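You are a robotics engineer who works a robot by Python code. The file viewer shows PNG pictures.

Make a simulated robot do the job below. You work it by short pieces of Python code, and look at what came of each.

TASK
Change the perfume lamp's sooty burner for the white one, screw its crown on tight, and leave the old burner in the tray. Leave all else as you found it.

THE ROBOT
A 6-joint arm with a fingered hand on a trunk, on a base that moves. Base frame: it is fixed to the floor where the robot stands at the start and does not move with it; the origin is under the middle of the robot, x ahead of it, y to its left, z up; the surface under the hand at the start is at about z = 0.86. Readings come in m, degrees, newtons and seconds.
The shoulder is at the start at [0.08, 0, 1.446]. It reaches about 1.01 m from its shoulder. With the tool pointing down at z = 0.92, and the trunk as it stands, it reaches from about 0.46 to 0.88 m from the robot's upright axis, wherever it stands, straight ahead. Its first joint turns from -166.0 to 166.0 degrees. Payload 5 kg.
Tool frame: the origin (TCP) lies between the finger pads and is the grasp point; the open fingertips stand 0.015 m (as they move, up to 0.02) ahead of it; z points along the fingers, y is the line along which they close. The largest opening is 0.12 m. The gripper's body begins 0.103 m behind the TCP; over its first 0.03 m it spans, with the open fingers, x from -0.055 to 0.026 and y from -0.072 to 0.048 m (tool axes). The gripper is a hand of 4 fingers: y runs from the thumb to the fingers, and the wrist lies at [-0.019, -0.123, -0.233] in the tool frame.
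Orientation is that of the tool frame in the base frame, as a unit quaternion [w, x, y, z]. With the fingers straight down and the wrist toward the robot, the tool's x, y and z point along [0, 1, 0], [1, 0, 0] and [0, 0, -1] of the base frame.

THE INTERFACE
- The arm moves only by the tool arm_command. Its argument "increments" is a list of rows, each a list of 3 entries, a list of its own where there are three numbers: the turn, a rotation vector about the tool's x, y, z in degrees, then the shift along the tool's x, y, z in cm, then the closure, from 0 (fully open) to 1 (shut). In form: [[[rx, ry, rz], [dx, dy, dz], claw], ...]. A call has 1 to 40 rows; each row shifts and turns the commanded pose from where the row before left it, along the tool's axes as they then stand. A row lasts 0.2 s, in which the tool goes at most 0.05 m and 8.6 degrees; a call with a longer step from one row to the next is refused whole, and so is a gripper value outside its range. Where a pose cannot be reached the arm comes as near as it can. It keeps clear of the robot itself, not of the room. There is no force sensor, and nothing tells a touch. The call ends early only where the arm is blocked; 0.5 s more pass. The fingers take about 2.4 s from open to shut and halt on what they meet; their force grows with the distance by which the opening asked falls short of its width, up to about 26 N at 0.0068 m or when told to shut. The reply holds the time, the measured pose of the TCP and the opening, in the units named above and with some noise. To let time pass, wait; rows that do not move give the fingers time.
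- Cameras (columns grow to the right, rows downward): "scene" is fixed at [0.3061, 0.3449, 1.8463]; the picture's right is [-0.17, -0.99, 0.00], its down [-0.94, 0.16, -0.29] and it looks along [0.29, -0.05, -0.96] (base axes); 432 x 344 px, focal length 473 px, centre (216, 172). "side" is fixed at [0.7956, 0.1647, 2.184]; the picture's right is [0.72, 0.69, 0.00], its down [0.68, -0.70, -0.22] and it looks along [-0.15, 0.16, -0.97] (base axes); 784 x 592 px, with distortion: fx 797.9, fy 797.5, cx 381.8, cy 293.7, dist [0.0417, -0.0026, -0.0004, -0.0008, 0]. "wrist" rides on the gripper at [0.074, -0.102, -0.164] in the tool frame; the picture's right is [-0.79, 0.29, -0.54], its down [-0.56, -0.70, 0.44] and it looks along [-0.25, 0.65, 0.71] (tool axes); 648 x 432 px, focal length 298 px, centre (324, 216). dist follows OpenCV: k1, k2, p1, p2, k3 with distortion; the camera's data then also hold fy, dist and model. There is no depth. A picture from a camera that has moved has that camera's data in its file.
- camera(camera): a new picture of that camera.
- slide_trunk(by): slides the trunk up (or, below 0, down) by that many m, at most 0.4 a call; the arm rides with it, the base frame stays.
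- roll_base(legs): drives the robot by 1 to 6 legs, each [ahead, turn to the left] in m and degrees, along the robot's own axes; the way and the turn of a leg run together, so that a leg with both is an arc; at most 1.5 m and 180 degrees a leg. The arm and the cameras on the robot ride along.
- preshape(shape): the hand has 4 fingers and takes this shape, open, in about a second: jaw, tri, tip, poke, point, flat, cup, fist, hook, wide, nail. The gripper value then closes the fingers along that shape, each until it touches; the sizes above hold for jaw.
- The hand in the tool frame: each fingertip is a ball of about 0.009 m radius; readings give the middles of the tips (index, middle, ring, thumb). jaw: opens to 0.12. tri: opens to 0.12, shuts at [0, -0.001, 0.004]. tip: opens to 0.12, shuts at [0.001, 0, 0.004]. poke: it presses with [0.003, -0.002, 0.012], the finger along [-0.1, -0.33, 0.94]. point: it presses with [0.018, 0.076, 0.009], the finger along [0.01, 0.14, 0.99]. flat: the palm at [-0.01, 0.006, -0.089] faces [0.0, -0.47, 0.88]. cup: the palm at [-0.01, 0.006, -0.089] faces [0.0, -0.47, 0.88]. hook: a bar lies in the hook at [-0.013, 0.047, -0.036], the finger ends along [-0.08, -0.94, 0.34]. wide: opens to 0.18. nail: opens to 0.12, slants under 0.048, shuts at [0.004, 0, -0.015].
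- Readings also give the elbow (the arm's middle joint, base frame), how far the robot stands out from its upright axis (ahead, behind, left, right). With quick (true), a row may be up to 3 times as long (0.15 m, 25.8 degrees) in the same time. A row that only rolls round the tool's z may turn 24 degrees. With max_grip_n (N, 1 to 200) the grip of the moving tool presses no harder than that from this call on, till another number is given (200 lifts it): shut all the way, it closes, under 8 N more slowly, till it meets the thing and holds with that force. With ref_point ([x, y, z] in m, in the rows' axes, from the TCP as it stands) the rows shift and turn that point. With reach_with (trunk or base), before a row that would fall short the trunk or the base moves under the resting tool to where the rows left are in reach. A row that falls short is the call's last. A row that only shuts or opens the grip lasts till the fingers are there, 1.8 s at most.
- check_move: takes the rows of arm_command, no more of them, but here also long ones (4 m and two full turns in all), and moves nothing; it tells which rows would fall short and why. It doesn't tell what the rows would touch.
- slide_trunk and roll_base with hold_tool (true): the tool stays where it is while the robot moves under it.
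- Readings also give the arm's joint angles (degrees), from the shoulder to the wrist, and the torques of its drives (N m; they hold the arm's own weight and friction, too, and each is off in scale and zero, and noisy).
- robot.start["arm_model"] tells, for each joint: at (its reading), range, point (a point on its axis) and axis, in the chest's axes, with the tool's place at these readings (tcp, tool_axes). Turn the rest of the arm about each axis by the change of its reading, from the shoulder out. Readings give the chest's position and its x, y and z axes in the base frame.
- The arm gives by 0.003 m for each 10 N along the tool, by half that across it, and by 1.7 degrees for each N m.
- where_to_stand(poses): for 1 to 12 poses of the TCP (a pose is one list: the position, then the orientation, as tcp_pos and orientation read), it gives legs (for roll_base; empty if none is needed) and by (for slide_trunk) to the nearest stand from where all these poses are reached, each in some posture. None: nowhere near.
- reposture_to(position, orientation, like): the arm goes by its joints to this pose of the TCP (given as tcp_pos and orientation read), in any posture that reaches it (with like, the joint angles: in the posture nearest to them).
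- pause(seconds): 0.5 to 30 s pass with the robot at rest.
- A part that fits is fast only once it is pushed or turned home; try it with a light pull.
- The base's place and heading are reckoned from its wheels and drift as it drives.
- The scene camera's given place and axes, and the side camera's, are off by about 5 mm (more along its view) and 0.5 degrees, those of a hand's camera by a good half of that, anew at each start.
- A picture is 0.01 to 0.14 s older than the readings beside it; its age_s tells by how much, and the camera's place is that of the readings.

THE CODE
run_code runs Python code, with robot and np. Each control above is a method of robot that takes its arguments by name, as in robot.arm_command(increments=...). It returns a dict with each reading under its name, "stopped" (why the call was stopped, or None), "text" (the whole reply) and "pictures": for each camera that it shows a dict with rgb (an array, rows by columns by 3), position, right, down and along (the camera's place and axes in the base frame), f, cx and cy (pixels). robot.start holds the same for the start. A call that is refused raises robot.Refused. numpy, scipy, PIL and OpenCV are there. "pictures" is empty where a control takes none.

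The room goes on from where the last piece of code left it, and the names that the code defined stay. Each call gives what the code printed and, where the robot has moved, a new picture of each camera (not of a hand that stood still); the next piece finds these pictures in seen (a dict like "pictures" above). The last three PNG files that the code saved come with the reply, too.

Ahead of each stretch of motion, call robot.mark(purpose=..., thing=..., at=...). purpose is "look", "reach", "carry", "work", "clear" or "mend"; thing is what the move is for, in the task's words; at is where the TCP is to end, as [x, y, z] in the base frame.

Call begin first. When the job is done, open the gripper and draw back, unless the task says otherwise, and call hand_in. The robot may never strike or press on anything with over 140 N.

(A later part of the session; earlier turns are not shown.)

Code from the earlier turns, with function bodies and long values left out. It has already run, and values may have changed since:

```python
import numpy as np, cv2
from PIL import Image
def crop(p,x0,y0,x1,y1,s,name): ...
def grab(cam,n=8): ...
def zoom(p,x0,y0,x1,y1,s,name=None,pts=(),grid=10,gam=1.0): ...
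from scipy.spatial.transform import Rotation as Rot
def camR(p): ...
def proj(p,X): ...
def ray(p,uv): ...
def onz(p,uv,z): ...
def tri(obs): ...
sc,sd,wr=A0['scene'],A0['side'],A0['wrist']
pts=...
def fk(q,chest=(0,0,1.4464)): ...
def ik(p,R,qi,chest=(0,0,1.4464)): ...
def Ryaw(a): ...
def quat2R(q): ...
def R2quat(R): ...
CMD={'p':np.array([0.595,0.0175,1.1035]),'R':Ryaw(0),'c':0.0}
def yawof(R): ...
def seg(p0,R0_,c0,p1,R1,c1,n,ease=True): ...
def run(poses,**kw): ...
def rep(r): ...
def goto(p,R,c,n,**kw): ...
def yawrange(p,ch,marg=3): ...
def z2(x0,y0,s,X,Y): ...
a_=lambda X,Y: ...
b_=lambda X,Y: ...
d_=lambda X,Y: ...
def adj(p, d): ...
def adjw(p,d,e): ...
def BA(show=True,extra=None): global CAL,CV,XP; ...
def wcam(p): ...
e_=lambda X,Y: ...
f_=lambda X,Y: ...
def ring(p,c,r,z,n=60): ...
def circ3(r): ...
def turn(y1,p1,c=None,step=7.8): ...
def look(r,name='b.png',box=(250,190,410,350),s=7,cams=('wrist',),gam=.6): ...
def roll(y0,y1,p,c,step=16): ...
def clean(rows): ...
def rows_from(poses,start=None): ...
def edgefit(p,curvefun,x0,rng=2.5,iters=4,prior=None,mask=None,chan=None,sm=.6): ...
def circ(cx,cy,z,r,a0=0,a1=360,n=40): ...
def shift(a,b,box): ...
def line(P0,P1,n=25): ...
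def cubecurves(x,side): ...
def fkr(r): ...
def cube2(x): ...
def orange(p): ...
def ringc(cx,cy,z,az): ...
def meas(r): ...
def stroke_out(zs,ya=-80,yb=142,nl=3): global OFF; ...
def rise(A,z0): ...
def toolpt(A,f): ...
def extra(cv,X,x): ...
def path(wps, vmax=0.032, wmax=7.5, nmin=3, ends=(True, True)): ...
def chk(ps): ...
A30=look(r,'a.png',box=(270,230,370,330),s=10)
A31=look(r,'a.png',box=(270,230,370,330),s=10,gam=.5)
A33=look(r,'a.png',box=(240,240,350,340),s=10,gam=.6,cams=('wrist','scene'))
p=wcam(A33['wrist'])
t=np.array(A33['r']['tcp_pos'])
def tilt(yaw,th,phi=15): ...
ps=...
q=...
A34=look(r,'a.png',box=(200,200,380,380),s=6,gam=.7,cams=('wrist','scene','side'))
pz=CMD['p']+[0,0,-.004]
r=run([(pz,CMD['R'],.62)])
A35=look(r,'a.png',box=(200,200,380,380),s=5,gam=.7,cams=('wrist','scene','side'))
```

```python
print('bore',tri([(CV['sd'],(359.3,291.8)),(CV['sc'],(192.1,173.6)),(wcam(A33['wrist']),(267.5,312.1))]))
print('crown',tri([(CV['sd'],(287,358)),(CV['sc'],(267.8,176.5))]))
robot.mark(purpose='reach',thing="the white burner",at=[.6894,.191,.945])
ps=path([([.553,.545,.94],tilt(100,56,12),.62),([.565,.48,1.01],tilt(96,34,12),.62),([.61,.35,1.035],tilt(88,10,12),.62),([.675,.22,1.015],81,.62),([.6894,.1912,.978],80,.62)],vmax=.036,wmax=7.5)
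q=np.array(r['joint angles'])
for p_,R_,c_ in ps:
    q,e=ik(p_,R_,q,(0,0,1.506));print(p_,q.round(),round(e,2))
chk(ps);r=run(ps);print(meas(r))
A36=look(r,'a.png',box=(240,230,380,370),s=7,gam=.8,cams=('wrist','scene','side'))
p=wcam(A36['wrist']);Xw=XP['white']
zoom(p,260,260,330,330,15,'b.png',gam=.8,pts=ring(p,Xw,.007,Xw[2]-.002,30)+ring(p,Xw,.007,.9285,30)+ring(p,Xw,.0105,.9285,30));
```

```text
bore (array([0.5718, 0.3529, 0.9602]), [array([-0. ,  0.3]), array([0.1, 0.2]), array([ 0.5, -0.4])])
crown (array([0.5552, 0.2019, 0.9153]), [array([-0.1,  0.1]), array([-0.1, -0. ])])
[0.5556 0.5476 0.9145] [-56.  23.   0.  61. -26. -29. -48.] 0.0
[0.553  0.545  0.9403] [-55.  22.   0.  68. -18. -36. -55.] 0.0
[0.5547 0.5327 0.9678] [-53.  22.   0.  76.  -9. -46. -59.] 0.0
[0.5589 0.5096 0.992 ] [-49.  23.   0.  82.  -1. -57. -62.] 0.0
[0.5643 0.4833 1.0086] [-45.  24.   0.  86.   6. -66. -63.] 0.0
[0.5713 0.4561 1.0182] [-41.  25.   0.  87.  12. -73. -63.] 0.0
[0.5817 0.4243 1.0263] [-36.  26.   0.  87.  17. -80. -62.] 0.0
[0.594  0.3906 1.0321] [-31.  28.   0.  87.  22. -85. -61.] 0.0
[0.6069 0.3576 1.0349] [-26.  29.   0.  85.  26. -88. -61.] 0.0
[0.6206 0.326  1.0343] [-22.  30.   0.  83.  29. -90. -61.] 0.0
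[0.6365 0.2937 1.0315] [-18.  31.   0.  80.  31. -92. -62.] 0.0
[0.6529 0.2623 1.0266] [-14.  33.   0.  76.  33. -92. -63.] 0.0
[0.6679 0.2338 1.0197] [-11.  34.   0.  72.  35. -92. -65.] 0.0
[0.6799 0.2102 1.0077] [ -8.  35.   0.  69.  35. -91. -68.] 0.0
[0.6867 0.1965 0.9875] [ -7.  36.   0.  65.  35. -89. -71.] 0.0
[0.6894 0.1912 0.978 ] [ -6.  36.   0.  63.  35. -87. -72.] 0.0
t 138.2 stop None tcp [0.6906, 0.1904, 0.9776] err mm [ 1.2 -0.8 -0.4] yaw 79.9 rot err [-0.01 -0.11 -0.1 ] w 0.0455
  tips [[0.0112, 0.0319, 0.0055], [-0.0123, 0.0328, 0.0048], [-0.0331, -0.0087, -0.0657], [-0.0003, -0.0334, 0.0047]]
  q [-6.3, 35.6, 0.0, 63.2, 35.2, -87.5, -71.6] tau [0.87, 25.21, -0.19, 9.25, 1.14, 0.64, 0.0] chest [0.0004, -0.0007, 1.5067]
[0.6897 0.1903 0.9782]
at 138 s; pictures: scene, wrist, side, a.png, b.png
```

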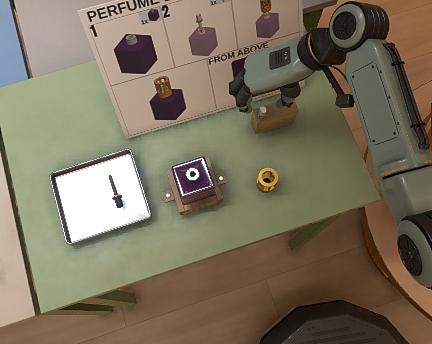

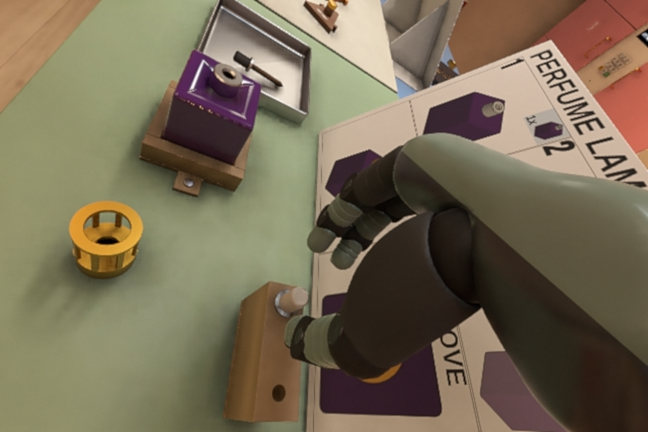

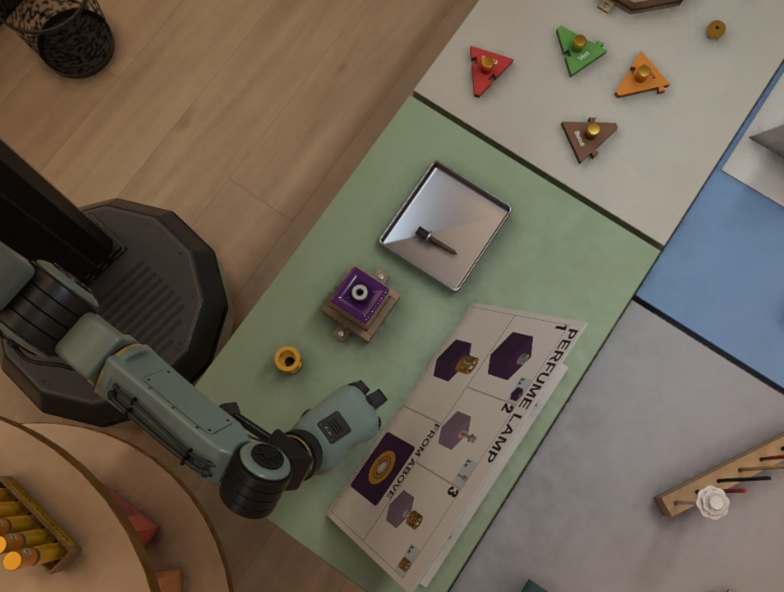

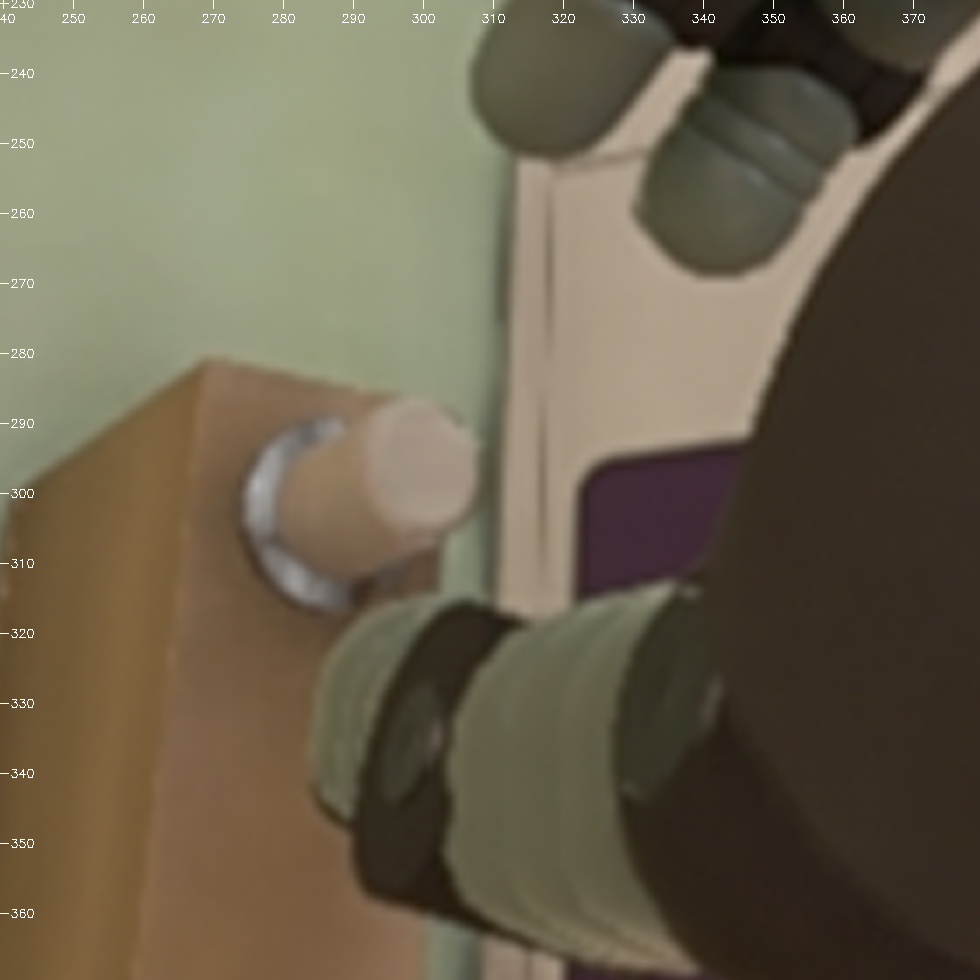

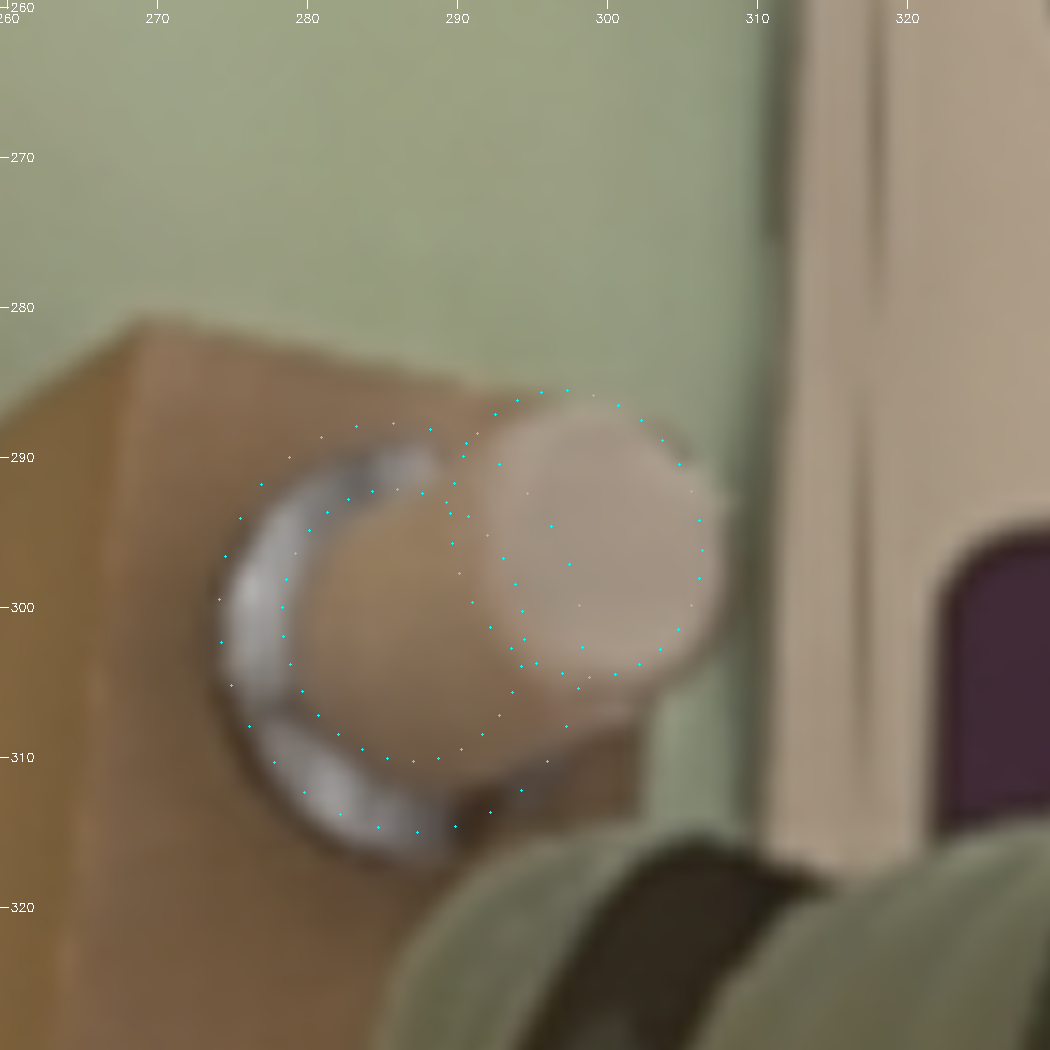

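```python
def intool(A,uv,zt):
    p=wcam(A['wrist']);R=quat2R(A['r']['orientation']);t=np.array(A['r']['tcp_pos']);o,d=ray(p,uv);o=R.T@(o-t);d=R.T@d
    return o+d*(zt-o[2])/d[2]
print('old in grip',intool(A33,(324,278.8),-.0045),intool(A31,(324.2,282),-.0045),intool(A30,(327,282),-.005))
s_=intool(A36,(299.7,295.8),.0283);print(s_)
d=CMD['R']@(s_-[.0003,0,-.0045]);print(d)
r=goto(CMD['p']+d+[.0008,0,0],CMD['R'],.72,4);print(meas(r))
A37=look(r,'a.png',box=(270,230,370,330),s=10,gam=.8)
```

```text
old in grip [ 0.001   0.0027 -0.0045] [ 0.0013  0.0004 -0.0045] [-0.0023 -0.0013 -0.005 ]
[ 0.0005 -0.0011  0.0283]
[-0.0004 -0.0011 -0.0328]
t 139.5 stop None tcp [0.6902, 0.1895, 0.9456] err mm [ 0.4 -0.6  0.4] yaw 79.9 rot err [-0.13 -0.22 -0.1 ] w 0.0331
  tips [[0.0113, 0.0249, 0.0061], [-0.0122, 0.0249, 0.004], [-0.0331, -0.0087, -0.0657], [0.0001, -0.025, 0.0033]]
  q [-6.2, 35.8, 0.0, 57.3, 35.4, -82.7, -75.1] tau [1.09, 25.58, -0.38, 9.45, 1.19, 0.6, 0.0] chest [0.0003, -0.0008, 1.5068]
[0.6904 0.1892 0.9457]
at 139 s; pictures: scene, wrist, side, a.png
```

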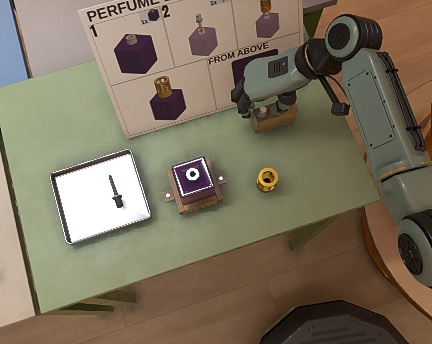

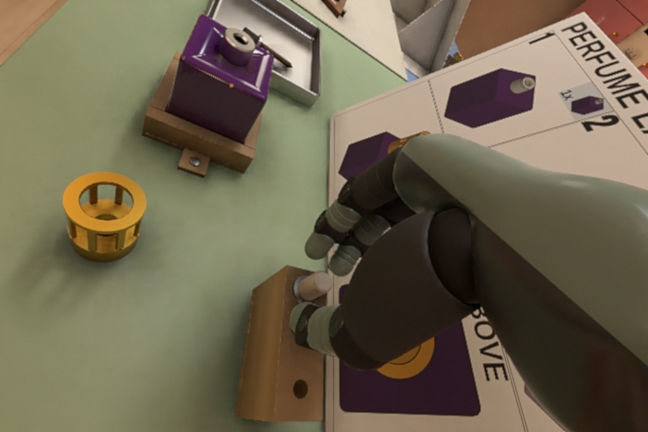

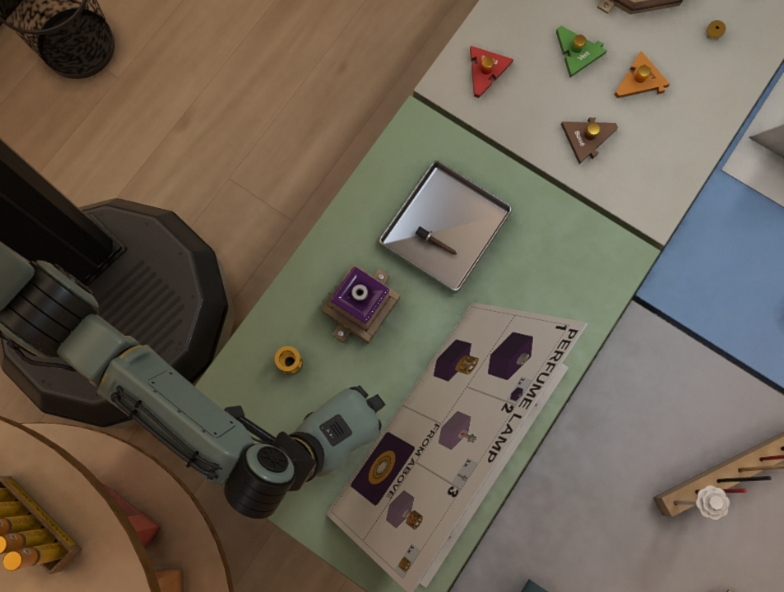

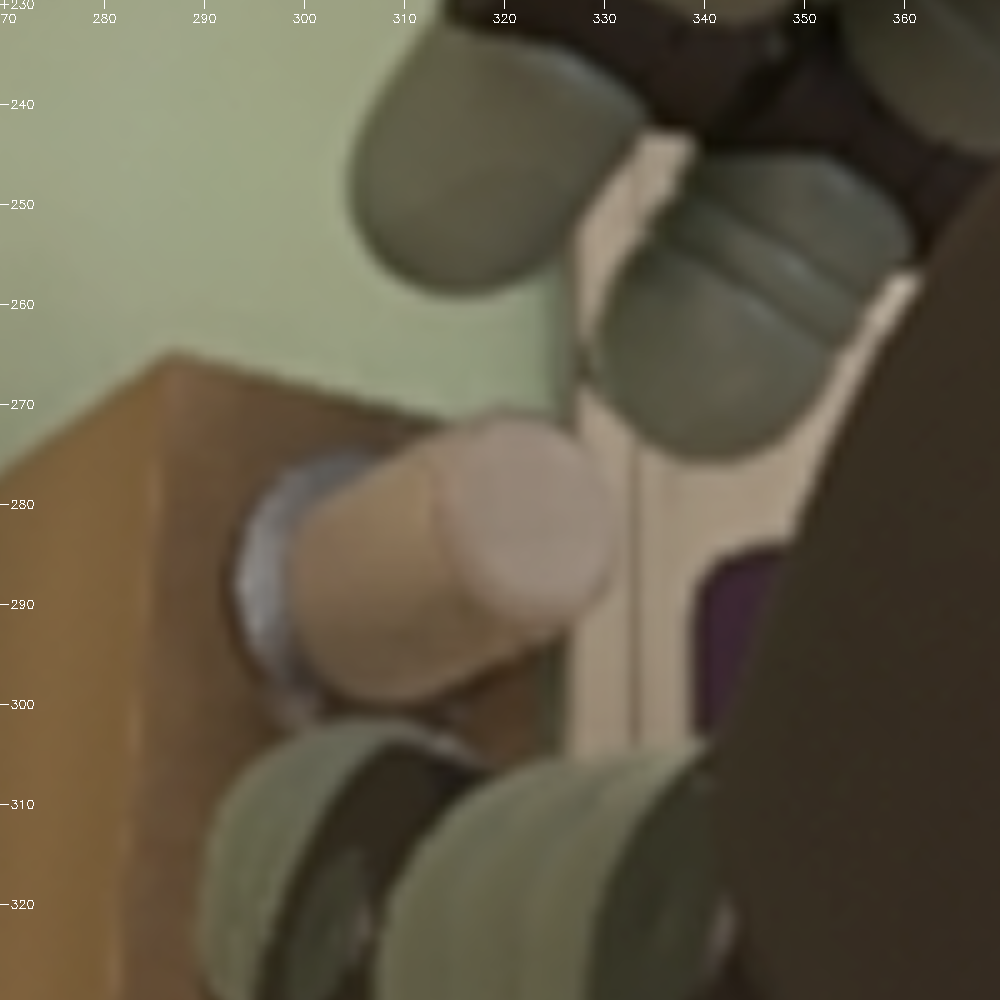

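```python
print(intool(A37,(322.4,281.3),-.0038))
r=run([(CMD['p'],CMD['R'],1.0)],max_grip_n=12);print(meas(r),circ3(r))
A38=look(r,'a.png',box=(270,230,370,330),s=8,gam=.8)
robot.mark(purpose='carry',thing="the white burner, into the lamp",at=[.5718,.353,.981])
r=goto(CMD['p']+[0,0,.02],CMD['R'],1.0,3);print(meas(r))
A39=look(r,'b.png',box=(250,230,370,350),s=8,gam=.8)
```

```text
[-0.0003 -0.     -0.0038]
t 141.2 stop None tcp [0.6901, 0.1895, 0.9454] err mm [ 0.3 -0.6  0.2] yaw 79.9 rot err [-0.13 -0.22 -0.1 ] w 0.006
  tips [[0.0122, 0.0102, 0.0051], [-0.0118, 0.011, 0.004], [-0.0333, -0.008, -0.0684], [0.0003, -0.0137, 0.0027]]
  q [-6.2, 35.8, 0.0, 57.3, 35.4, -82.7, -75.1] tau [1.06, 25.46, 0.23, 9.61, 1.27, 0.45, 0.02] chest [0.0003, -0.0008, 1.5068]
[0.6904 0.1892 0.9456] (array([-0.0001,  0.0014]), np.float64(0.015120245895249036), array([0.6905, 0.1909, 0.9414]))
t 142.3 stop None tcp [0.6914, 0.1906, 0.9651] err mm [ 1.6  0.5 -0.1] yaw 79.8 rot err [-0.36 -0.2  -0.21] w 0.006
  tips [[0.0122, 0.0102, 0.0051], [-0.0112, 0.0103, 0.0029], [-0.0325, -0.0058, -0.0765], [0.0003, -0.0137, 0.0027]]
  q [-6.3, 35.8, 0.0, 60.6, 35.1, -85.4, -73.1] tau [1.35, 26.99, -0.41, 9.29, 1.37, 0.78, -0.06] chest [0.0001, -0.0008, 1.5068]
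[0.691  0.1901 0.9652]
at 142 s; pictures: scene, wrist, side, a.png, b.png
```

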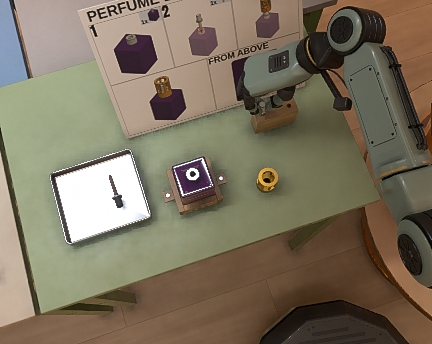

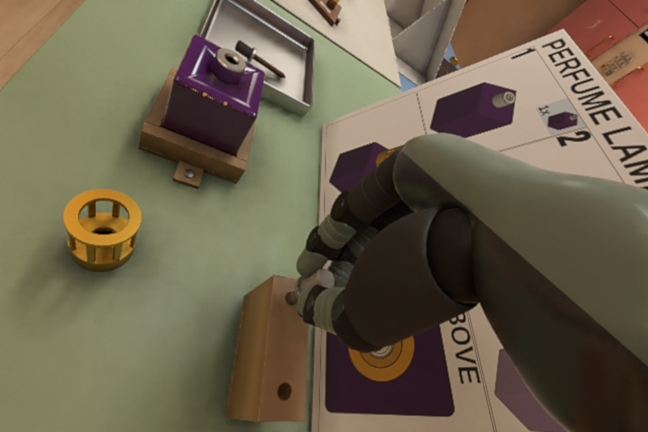

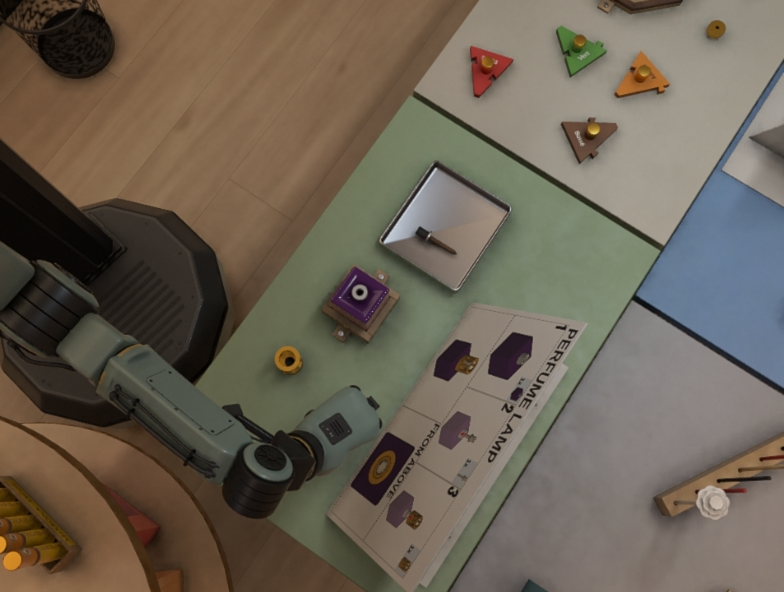

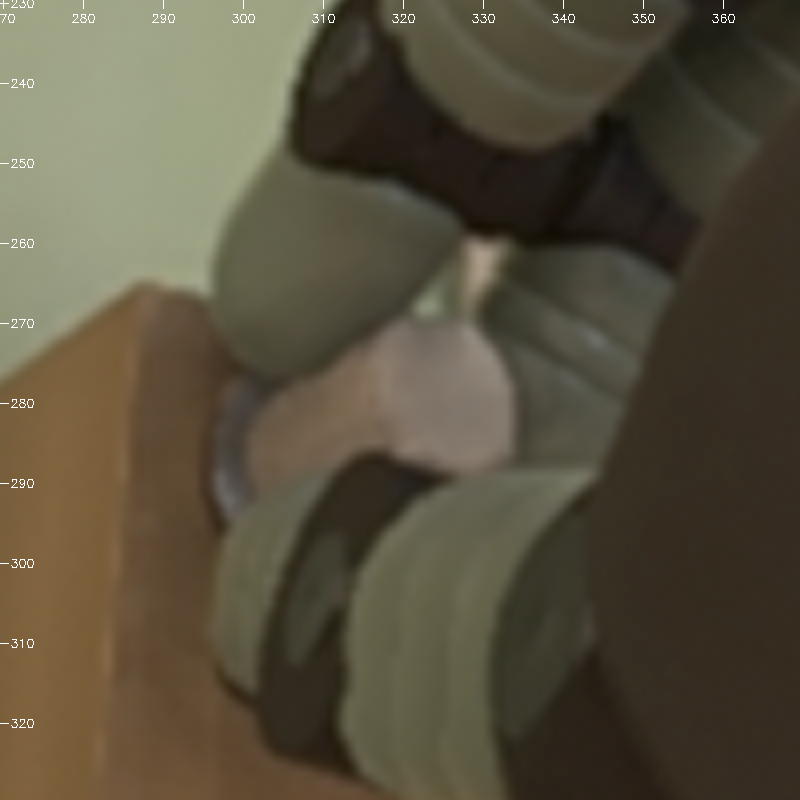

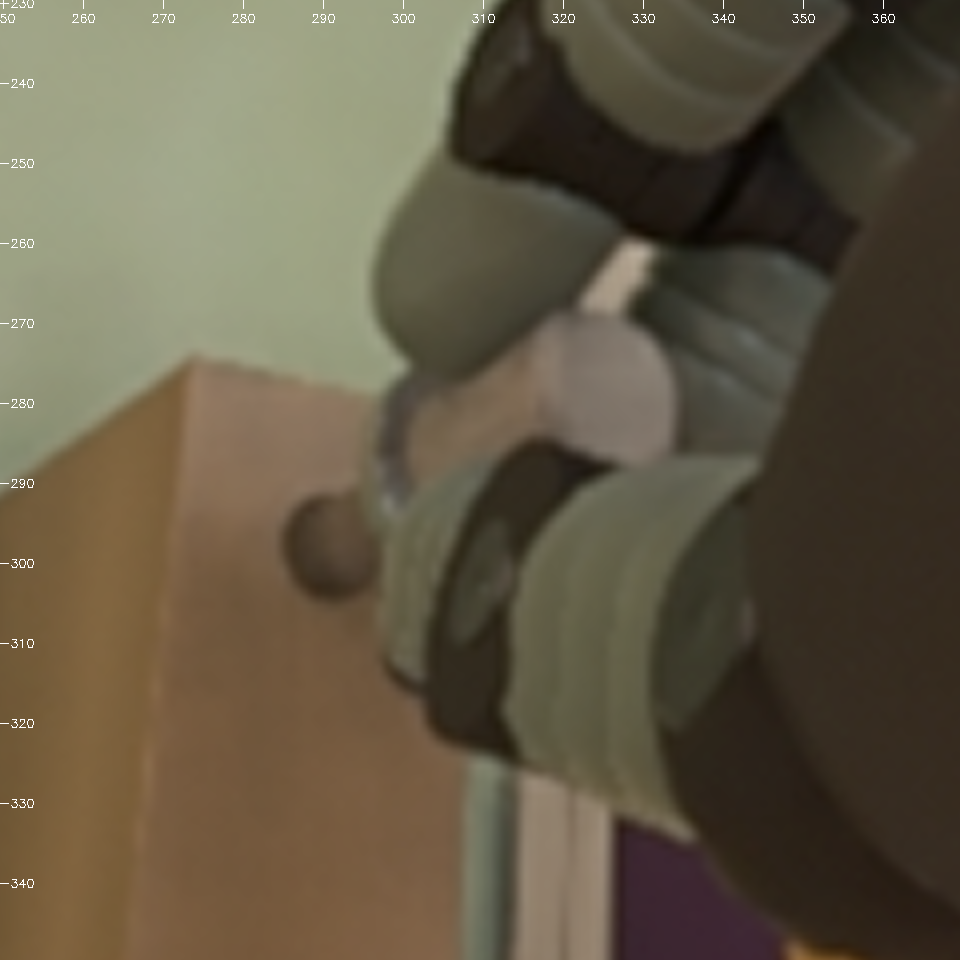

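```python
x,y=CMD['p'][:2]-[.0005,.0003]
ps=path([([x,y,.99],80,1),([x,y,1.012],80,1),([.675,.212,1.042],81,1),([.60,.315,1.052],88,1),([.5722,.3515,1.039],90,1)],vmax=.026)
for p_,R_,c_ in ps:print(p_)
chk(ps);r=run(ps);print(meas(r))
A40=look(r,'a.png',box=(245,260,335,340),s=12,gam=.8,cams=('wrist','scene'))
zoom(A40['scene'],170,145,220,195,18,'b.png',gam=.8);
```

```text
[0.6895 0.1899 0.9755]
[0.6893 0.1898 0.9962]
[0.688 0.192 1.021]
[0.677  0.2089 1.0407]
[0.6649 0.2267 1.0452]
[0.6505 0.2469 1.0482]
[0.6345 0.2687 1.0503]
[0.6181 0.2908 1.0515]
[0.6022 0.3121 1.052 ]
[0.5872 0.332  1.0483]
[0.5767 0.3457 1.0419]
[0.5722 0.3515 1.039 ]
t 145.1 stop None tcp [0.5719, 0.3528, 1.0382] err mm [-0.3  1.3 -0.8] yaw 90.0 rot err [-0.11  0.23  0.  ] w 0.006
  tips [[0.0122, 0.0102, 0.0051], [-0.0112, 0.0103, 0.0029], [-0.0336, -0.0053, -0.0774], [0.0003, -0.0137, 0.0027]]
  q [-24.2, 29.5, 0.0, 84.2, 33.5, -95.6, -56.8] tau [1.88, 23.25, -0.12, 9.15, 1.15, 0.97, 0.03] chest [0.0004, -0.0004, 1.5068]
[0.5718 0.3526 1.039 ]
at 145 s; pictures: scene, wrist, side, a.png, b.png
```

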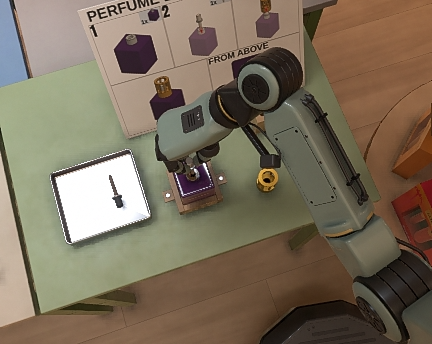

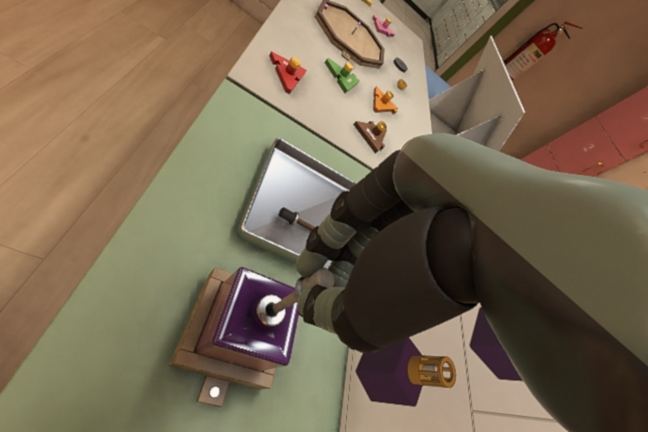

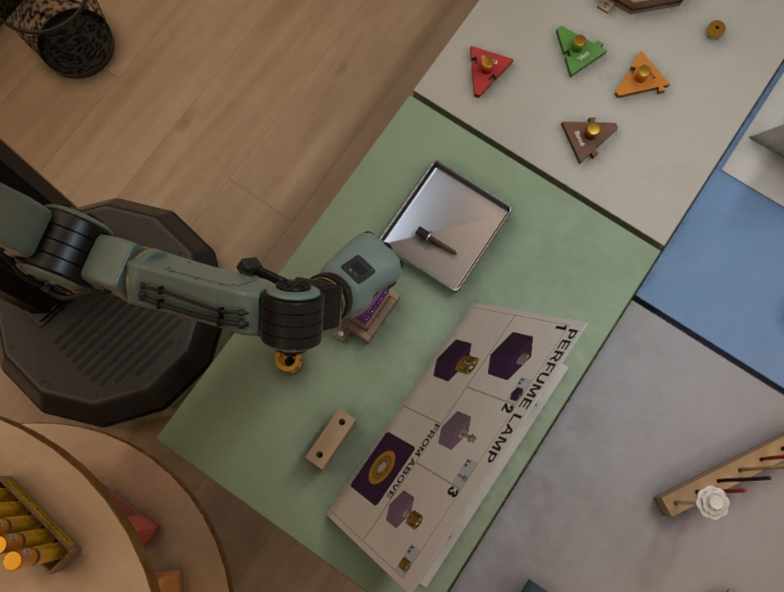

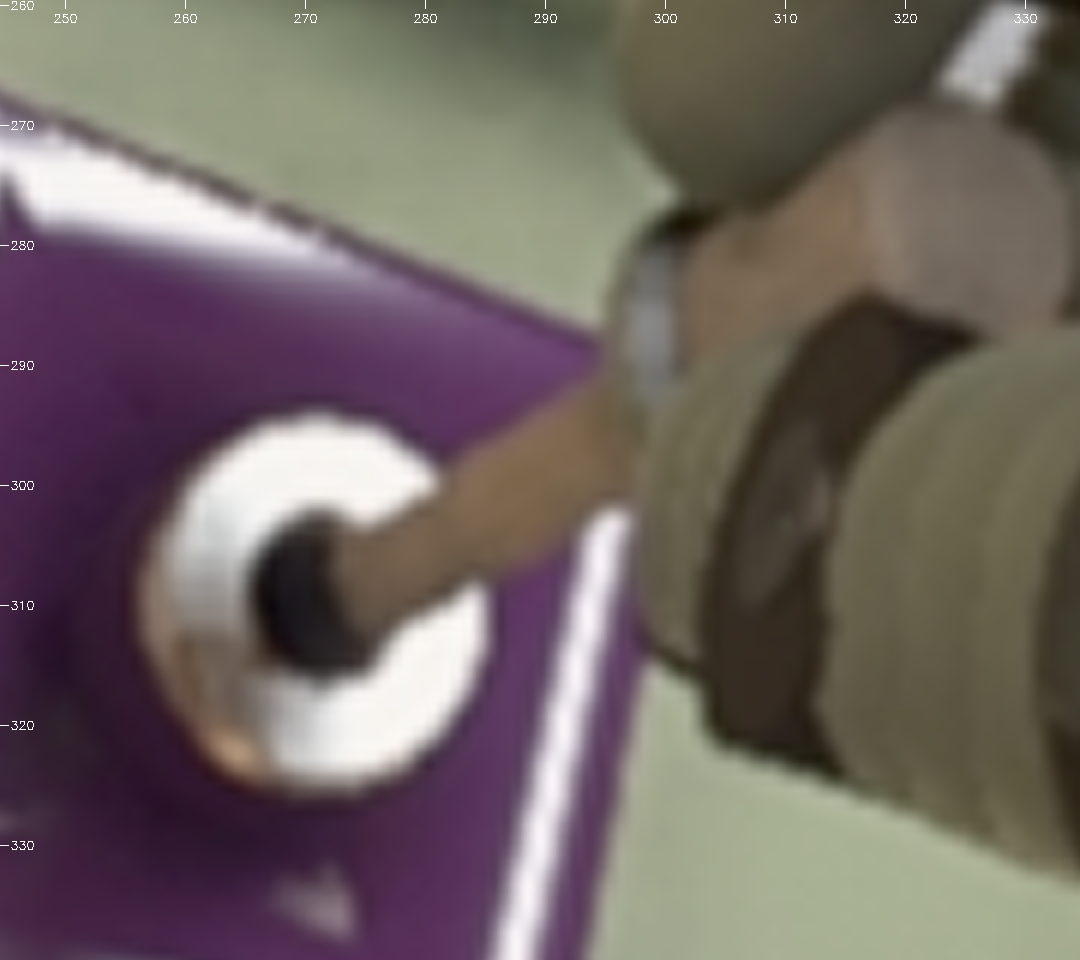

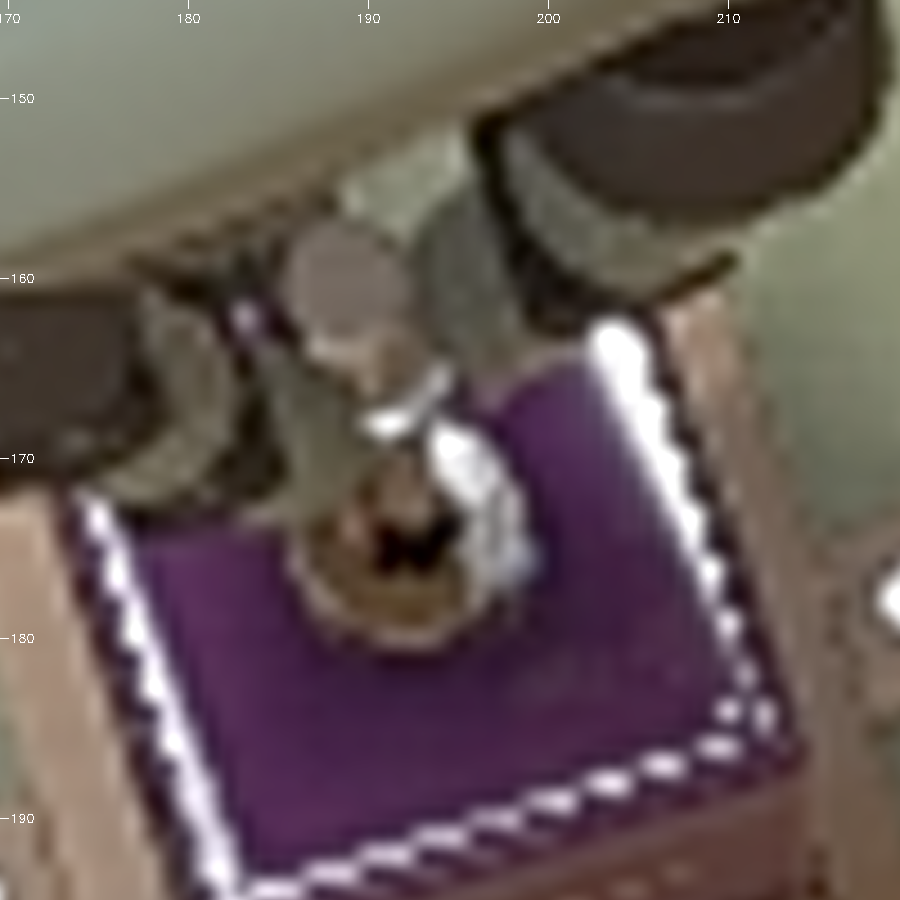

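```python
p=wcam(A40['wrist']);t=np.array(A40['r']['tcp_pos'])
print('bore',onz(p,(271.4,309.3),.9605))
for z in(.967,.970,.973):print('tip',z,onz(p,(275.7,308.2),z),onz(CV['sc'],(192.1,172.0),z))
print('top',onz(p,(325.5,278.3),t[2]+.004),onz(CV['sc'],(188.8,160),t[2]+.004))
print(tri([(p,(325.5,278.3)),(CV['sc'],(188.8,160))]),tri([(p,(275.7,308.2)),(CV['sc'],(192.1,172.0))]),tri([(p,(271.4,309.3)),(CV['sc'],(192.1,173.6))]))
# length of the old burner as it lies in the tray
zoom(A36['side'],405,215,470,270,14,'a.png',gam=.8)
B=onz(p,(271.4,309.3),.9605)
zoom(p,255,265,335,330,13,'b.png',gam=.8,pts=ring(p,B,.0057,.9605,24)+ring(p,B,.003,.970,16)+ring(p,B,.0037,.985,16)+ring(p,B,.0037,1.0,16)+ring(p,B,.0105,t[2]-.0175,30)+ring(p,B,.006,t[2]+.004,24));
```

```text
bore [0.5713 0.3537 0.9605]
tip 0.967 [0.5724 0.3537 0.967 ] [0.5734 0.3525 0.967 ]
tip 0.97 [0.5715 0.3525 0.97  ] [0.5725 0.3525 0.97  ]
tip 0.973 [0.5705 0.3512 0.973 ] [0.5716 0.3525 0.973 ]
top [0.5723 0.3572 1.0422] [0.5735 0.3545 1.0422]
(array([0.5713, 0.3546, 1.0463]), [array([1. , 0.6]), array([-0. ,  0.4])]) (array([0.572 , 0.3525, 0.9701]), [array([0.5, 0.2]), array([0. , 0.3])]) (array([0.5712, 0.353 , 0.9623]), [array([0.5, 0.2]), array([0. , 0.2])])
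at 145 s; pictures: a.png, b.png
```

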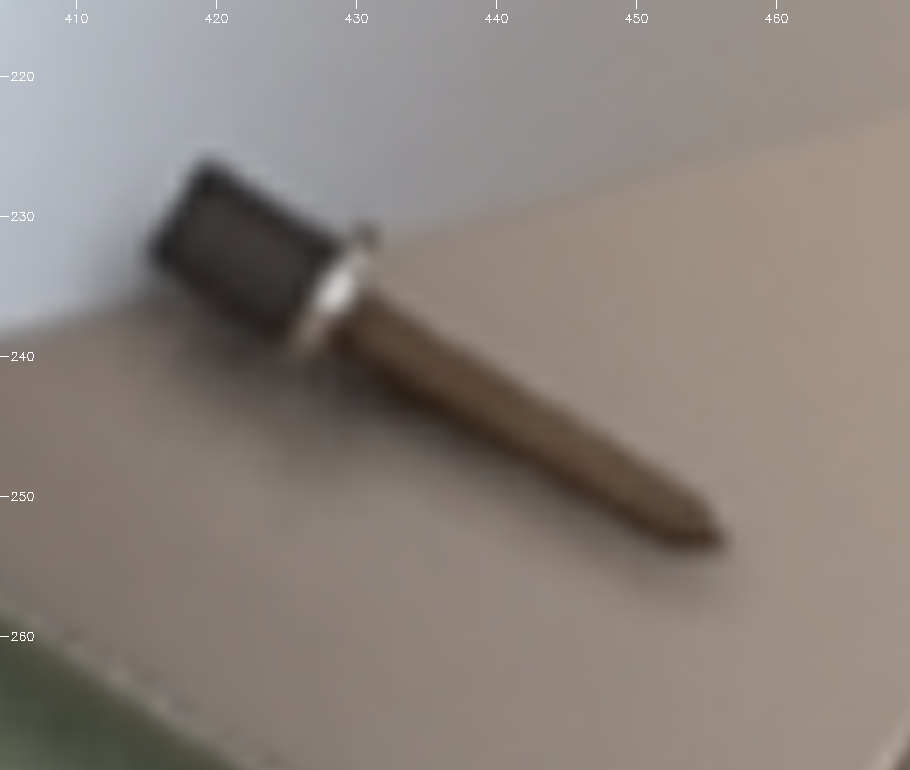

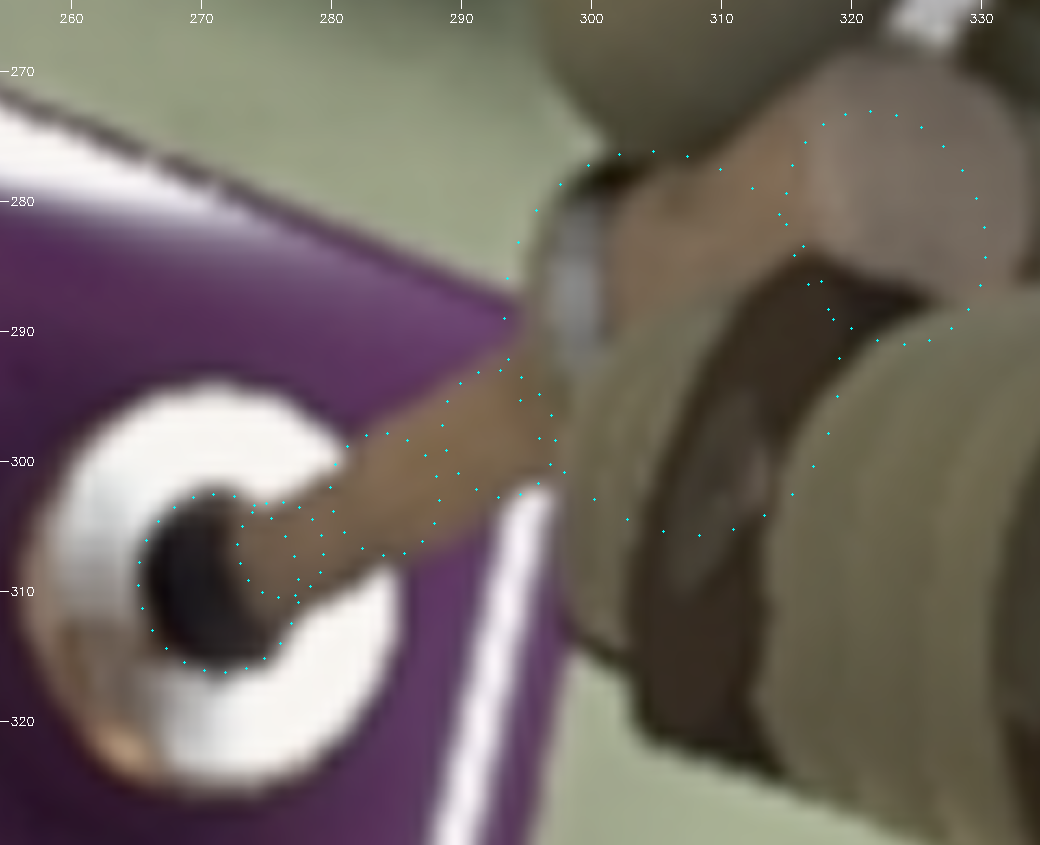

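```python
robot.mark(purpose='work',thing="seat the white burner in the lamp's neck",at=[.5718,.352,.981])
r=goto(CMD['p']+[.0003,0,-.026],CMD['R'],1.0,5);print(meas(r))
A41=look(r,'a.png',box=(255,255,345,335),s=12,gam=.8)
```

```text
t 146.5 stop None tcp [0.5727, 0.3524, 1.0115] err mm [ 0.2  0.9 -1.5] yaw 89.9 rot err [ 0.    0.   -0.11] w 0.006
  tips [[0.0122, 0.0102, 0.0051], [-0.0112, 0.0103, 0.0029], [-0.0336, -0.0053, -0.0774], [0.0003, -0.0137, 0.0027]]
  q [-24.2, 28.4, 0.0, 81.6, 33.1, -92.2, -59.1] tau [1.03, 23.07, -0.17, 9.59, 0.98, 0.98, -0.01] chest [0.0004, -0.0006, 1.5068]
[0.5729 0.352  1.0127]
at 147 s; pictures: scene, wrist, side, a.png
```

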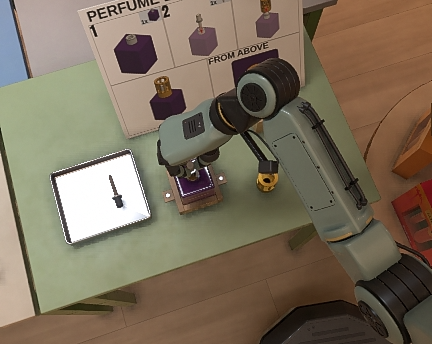

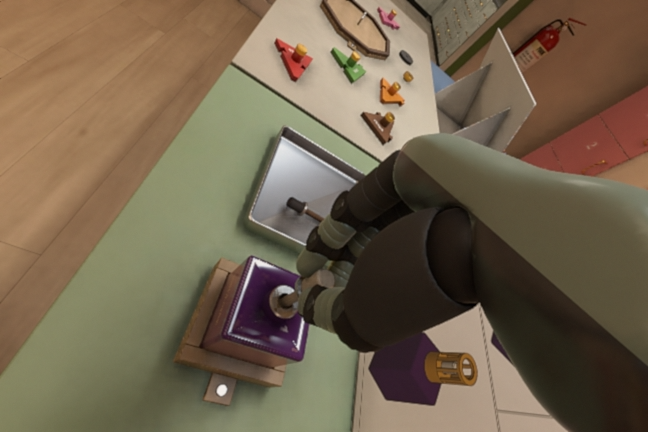

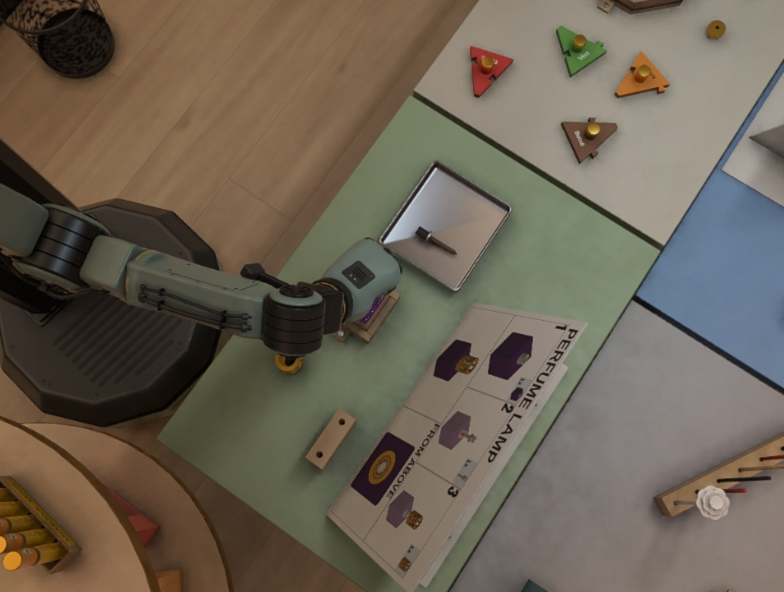

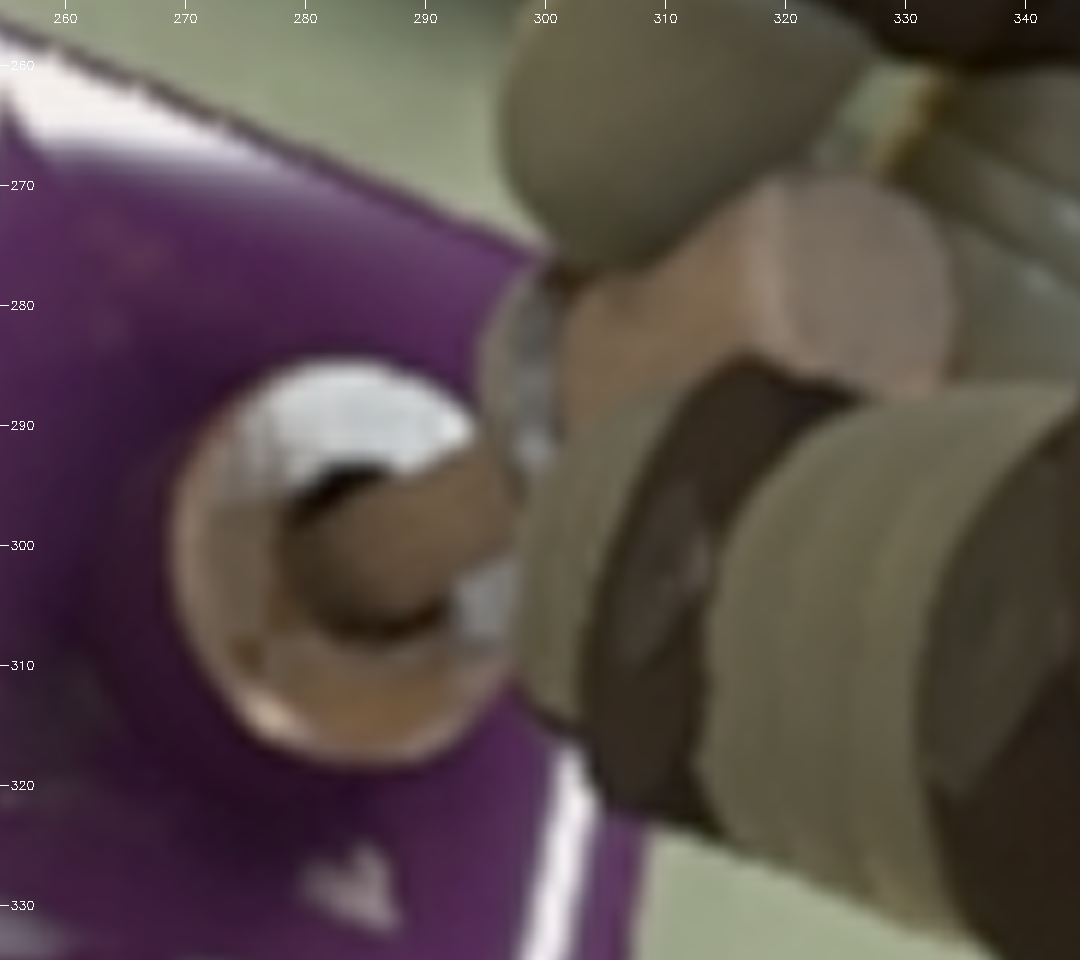

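```python
r=goto(CMD['p']+[-.0008,-.0008,-.0335],CMD['R'],1.0,6);print(meas(r))
A42=look(r,'a.png',box=(270,230,370,330),s=10,gam=.7)
```

```text
t 148.2 stop None tcp [0.5732, 0.3509, 0.9807] err mm [1.5 0.2 1.2] yaw 89.8 rot err [-0.   -0.34 -0.23] w 0.0057
  tips [[0.0114, 0.0101, 0.0052], [-0.0112, 0.0103, 0.0029], [-0.0336, -0.0053, -0.0774], [0.0003, -0.0137, 0.0027]]
  q [-24.1, 27.1, 0.0, 77.9, 33.2, -88.0, -61.9] tau [0.76, 19.96, -0.27, 7.97, 0.86, 0.46, 0.08] chest [-0.0002, -0.0011, 1.5068]
[0.5721 0.3504 0.9802]
at 148 s; pictures: scene, wrist, side, a.png
```

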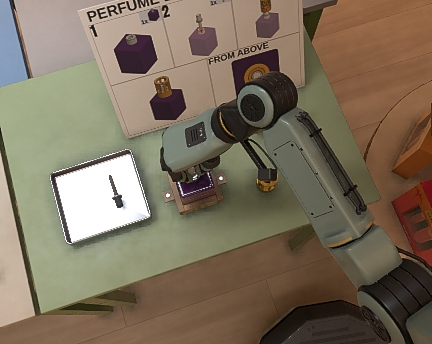

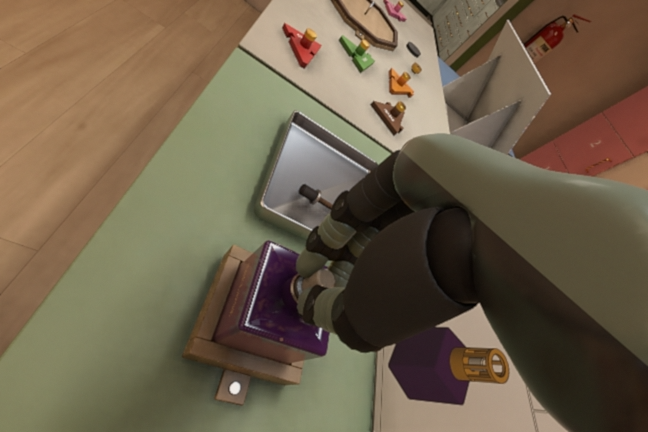

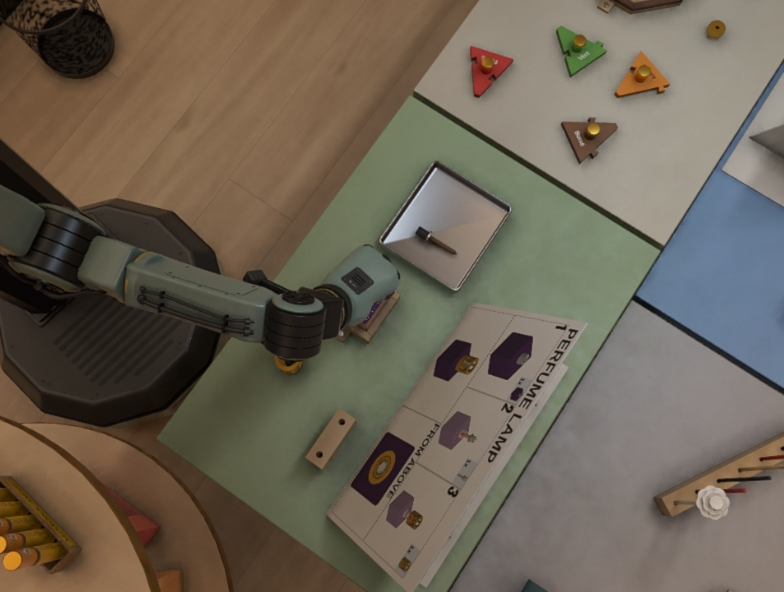

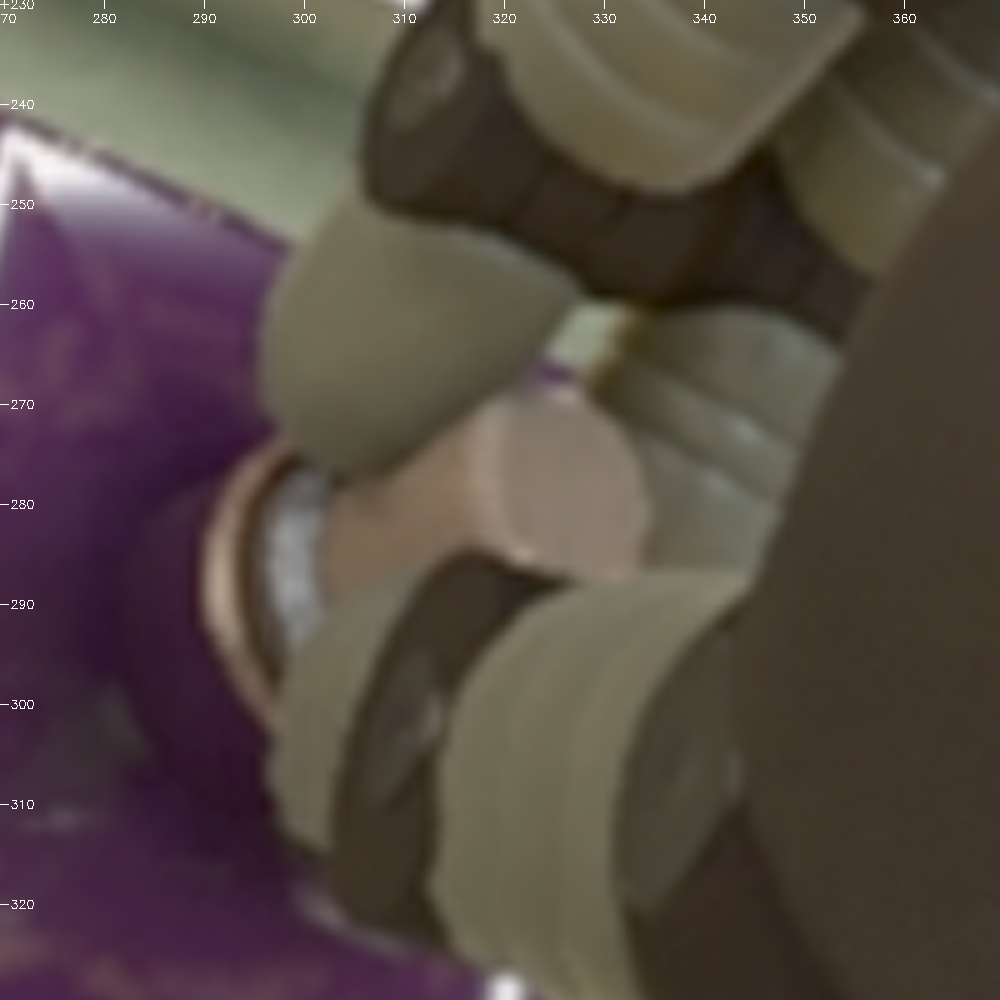

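```python
p0=CMD['p'].copy()
r=run([(p0+[0,0,-.0015],CMD['R'],1.),(p0+[0,0,-.0025],CMD['R'],1.)]);print(meas(r))
A43=look(r,'a.png',box=(270,230,370,330),s=8,gam=.7)
robot.mark(purpose='clear',thing="the white burner",at=[.572,.351,1.02])
r=run([(p0+[0,0,.0005],CMD['R'],1.),(p0+[0,0,.0005],CMD['R'],.66)]);print(meas(r))
A44=look(r,'b.png',box=(270,230,370,330),s=10,gam=.6)
```

```text
t 148.7 stop None tcp [0.5734, 0.351, 0.9802] err mm [1.7 0.3 3.2] yaw 89.9 rot err [ 0.11 -0.34 -0.11] w 0.0058
  tips [[0.0114, 0.0101, 0.0052], [-0.0112, 0.0103, 0.0029], [-0.0336, -0.0053, -0.0774], [0.0003, -0.0137, 0.0027]]
  q [-24.1, 27.1, 0.0, 77.8, 33.3, -87.8, -62.0] tau [0.01, 17.34, -0.45, 6.59, 0.49, 0.41, -0.07] chest [0.0002, -0.0005, 1.5067]
[0.5726 0.351  0.9797]
t 150.4 stop None tcp [0.5716, 0.3513, 0.9786] err mm [-0.1  0.6 -1.4] yaw 89.9 rot err [-0.11 -0.11 -0.11] w 0.0407
  tips [[0.01, 0.0296, 0.0044], [-0.0115, 0.0288, 0.0036], [-0.0331, -0.0085, -0.066], [-0.0001, -0.0306, 0.0026]]
  q [-24.2, 27.1, 0.0, 77.8, 33.1, -88.0, -61.9] tau [1.23, 22.97, -0.19, 9.54, 1.13, 0.77, -0.01] chest [0.0011, 0.0004, 1.5061]
[0.5716 0.3515 0.9784]
at 150 s; pictures: scene, wrist, side, a.png, b.png
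```

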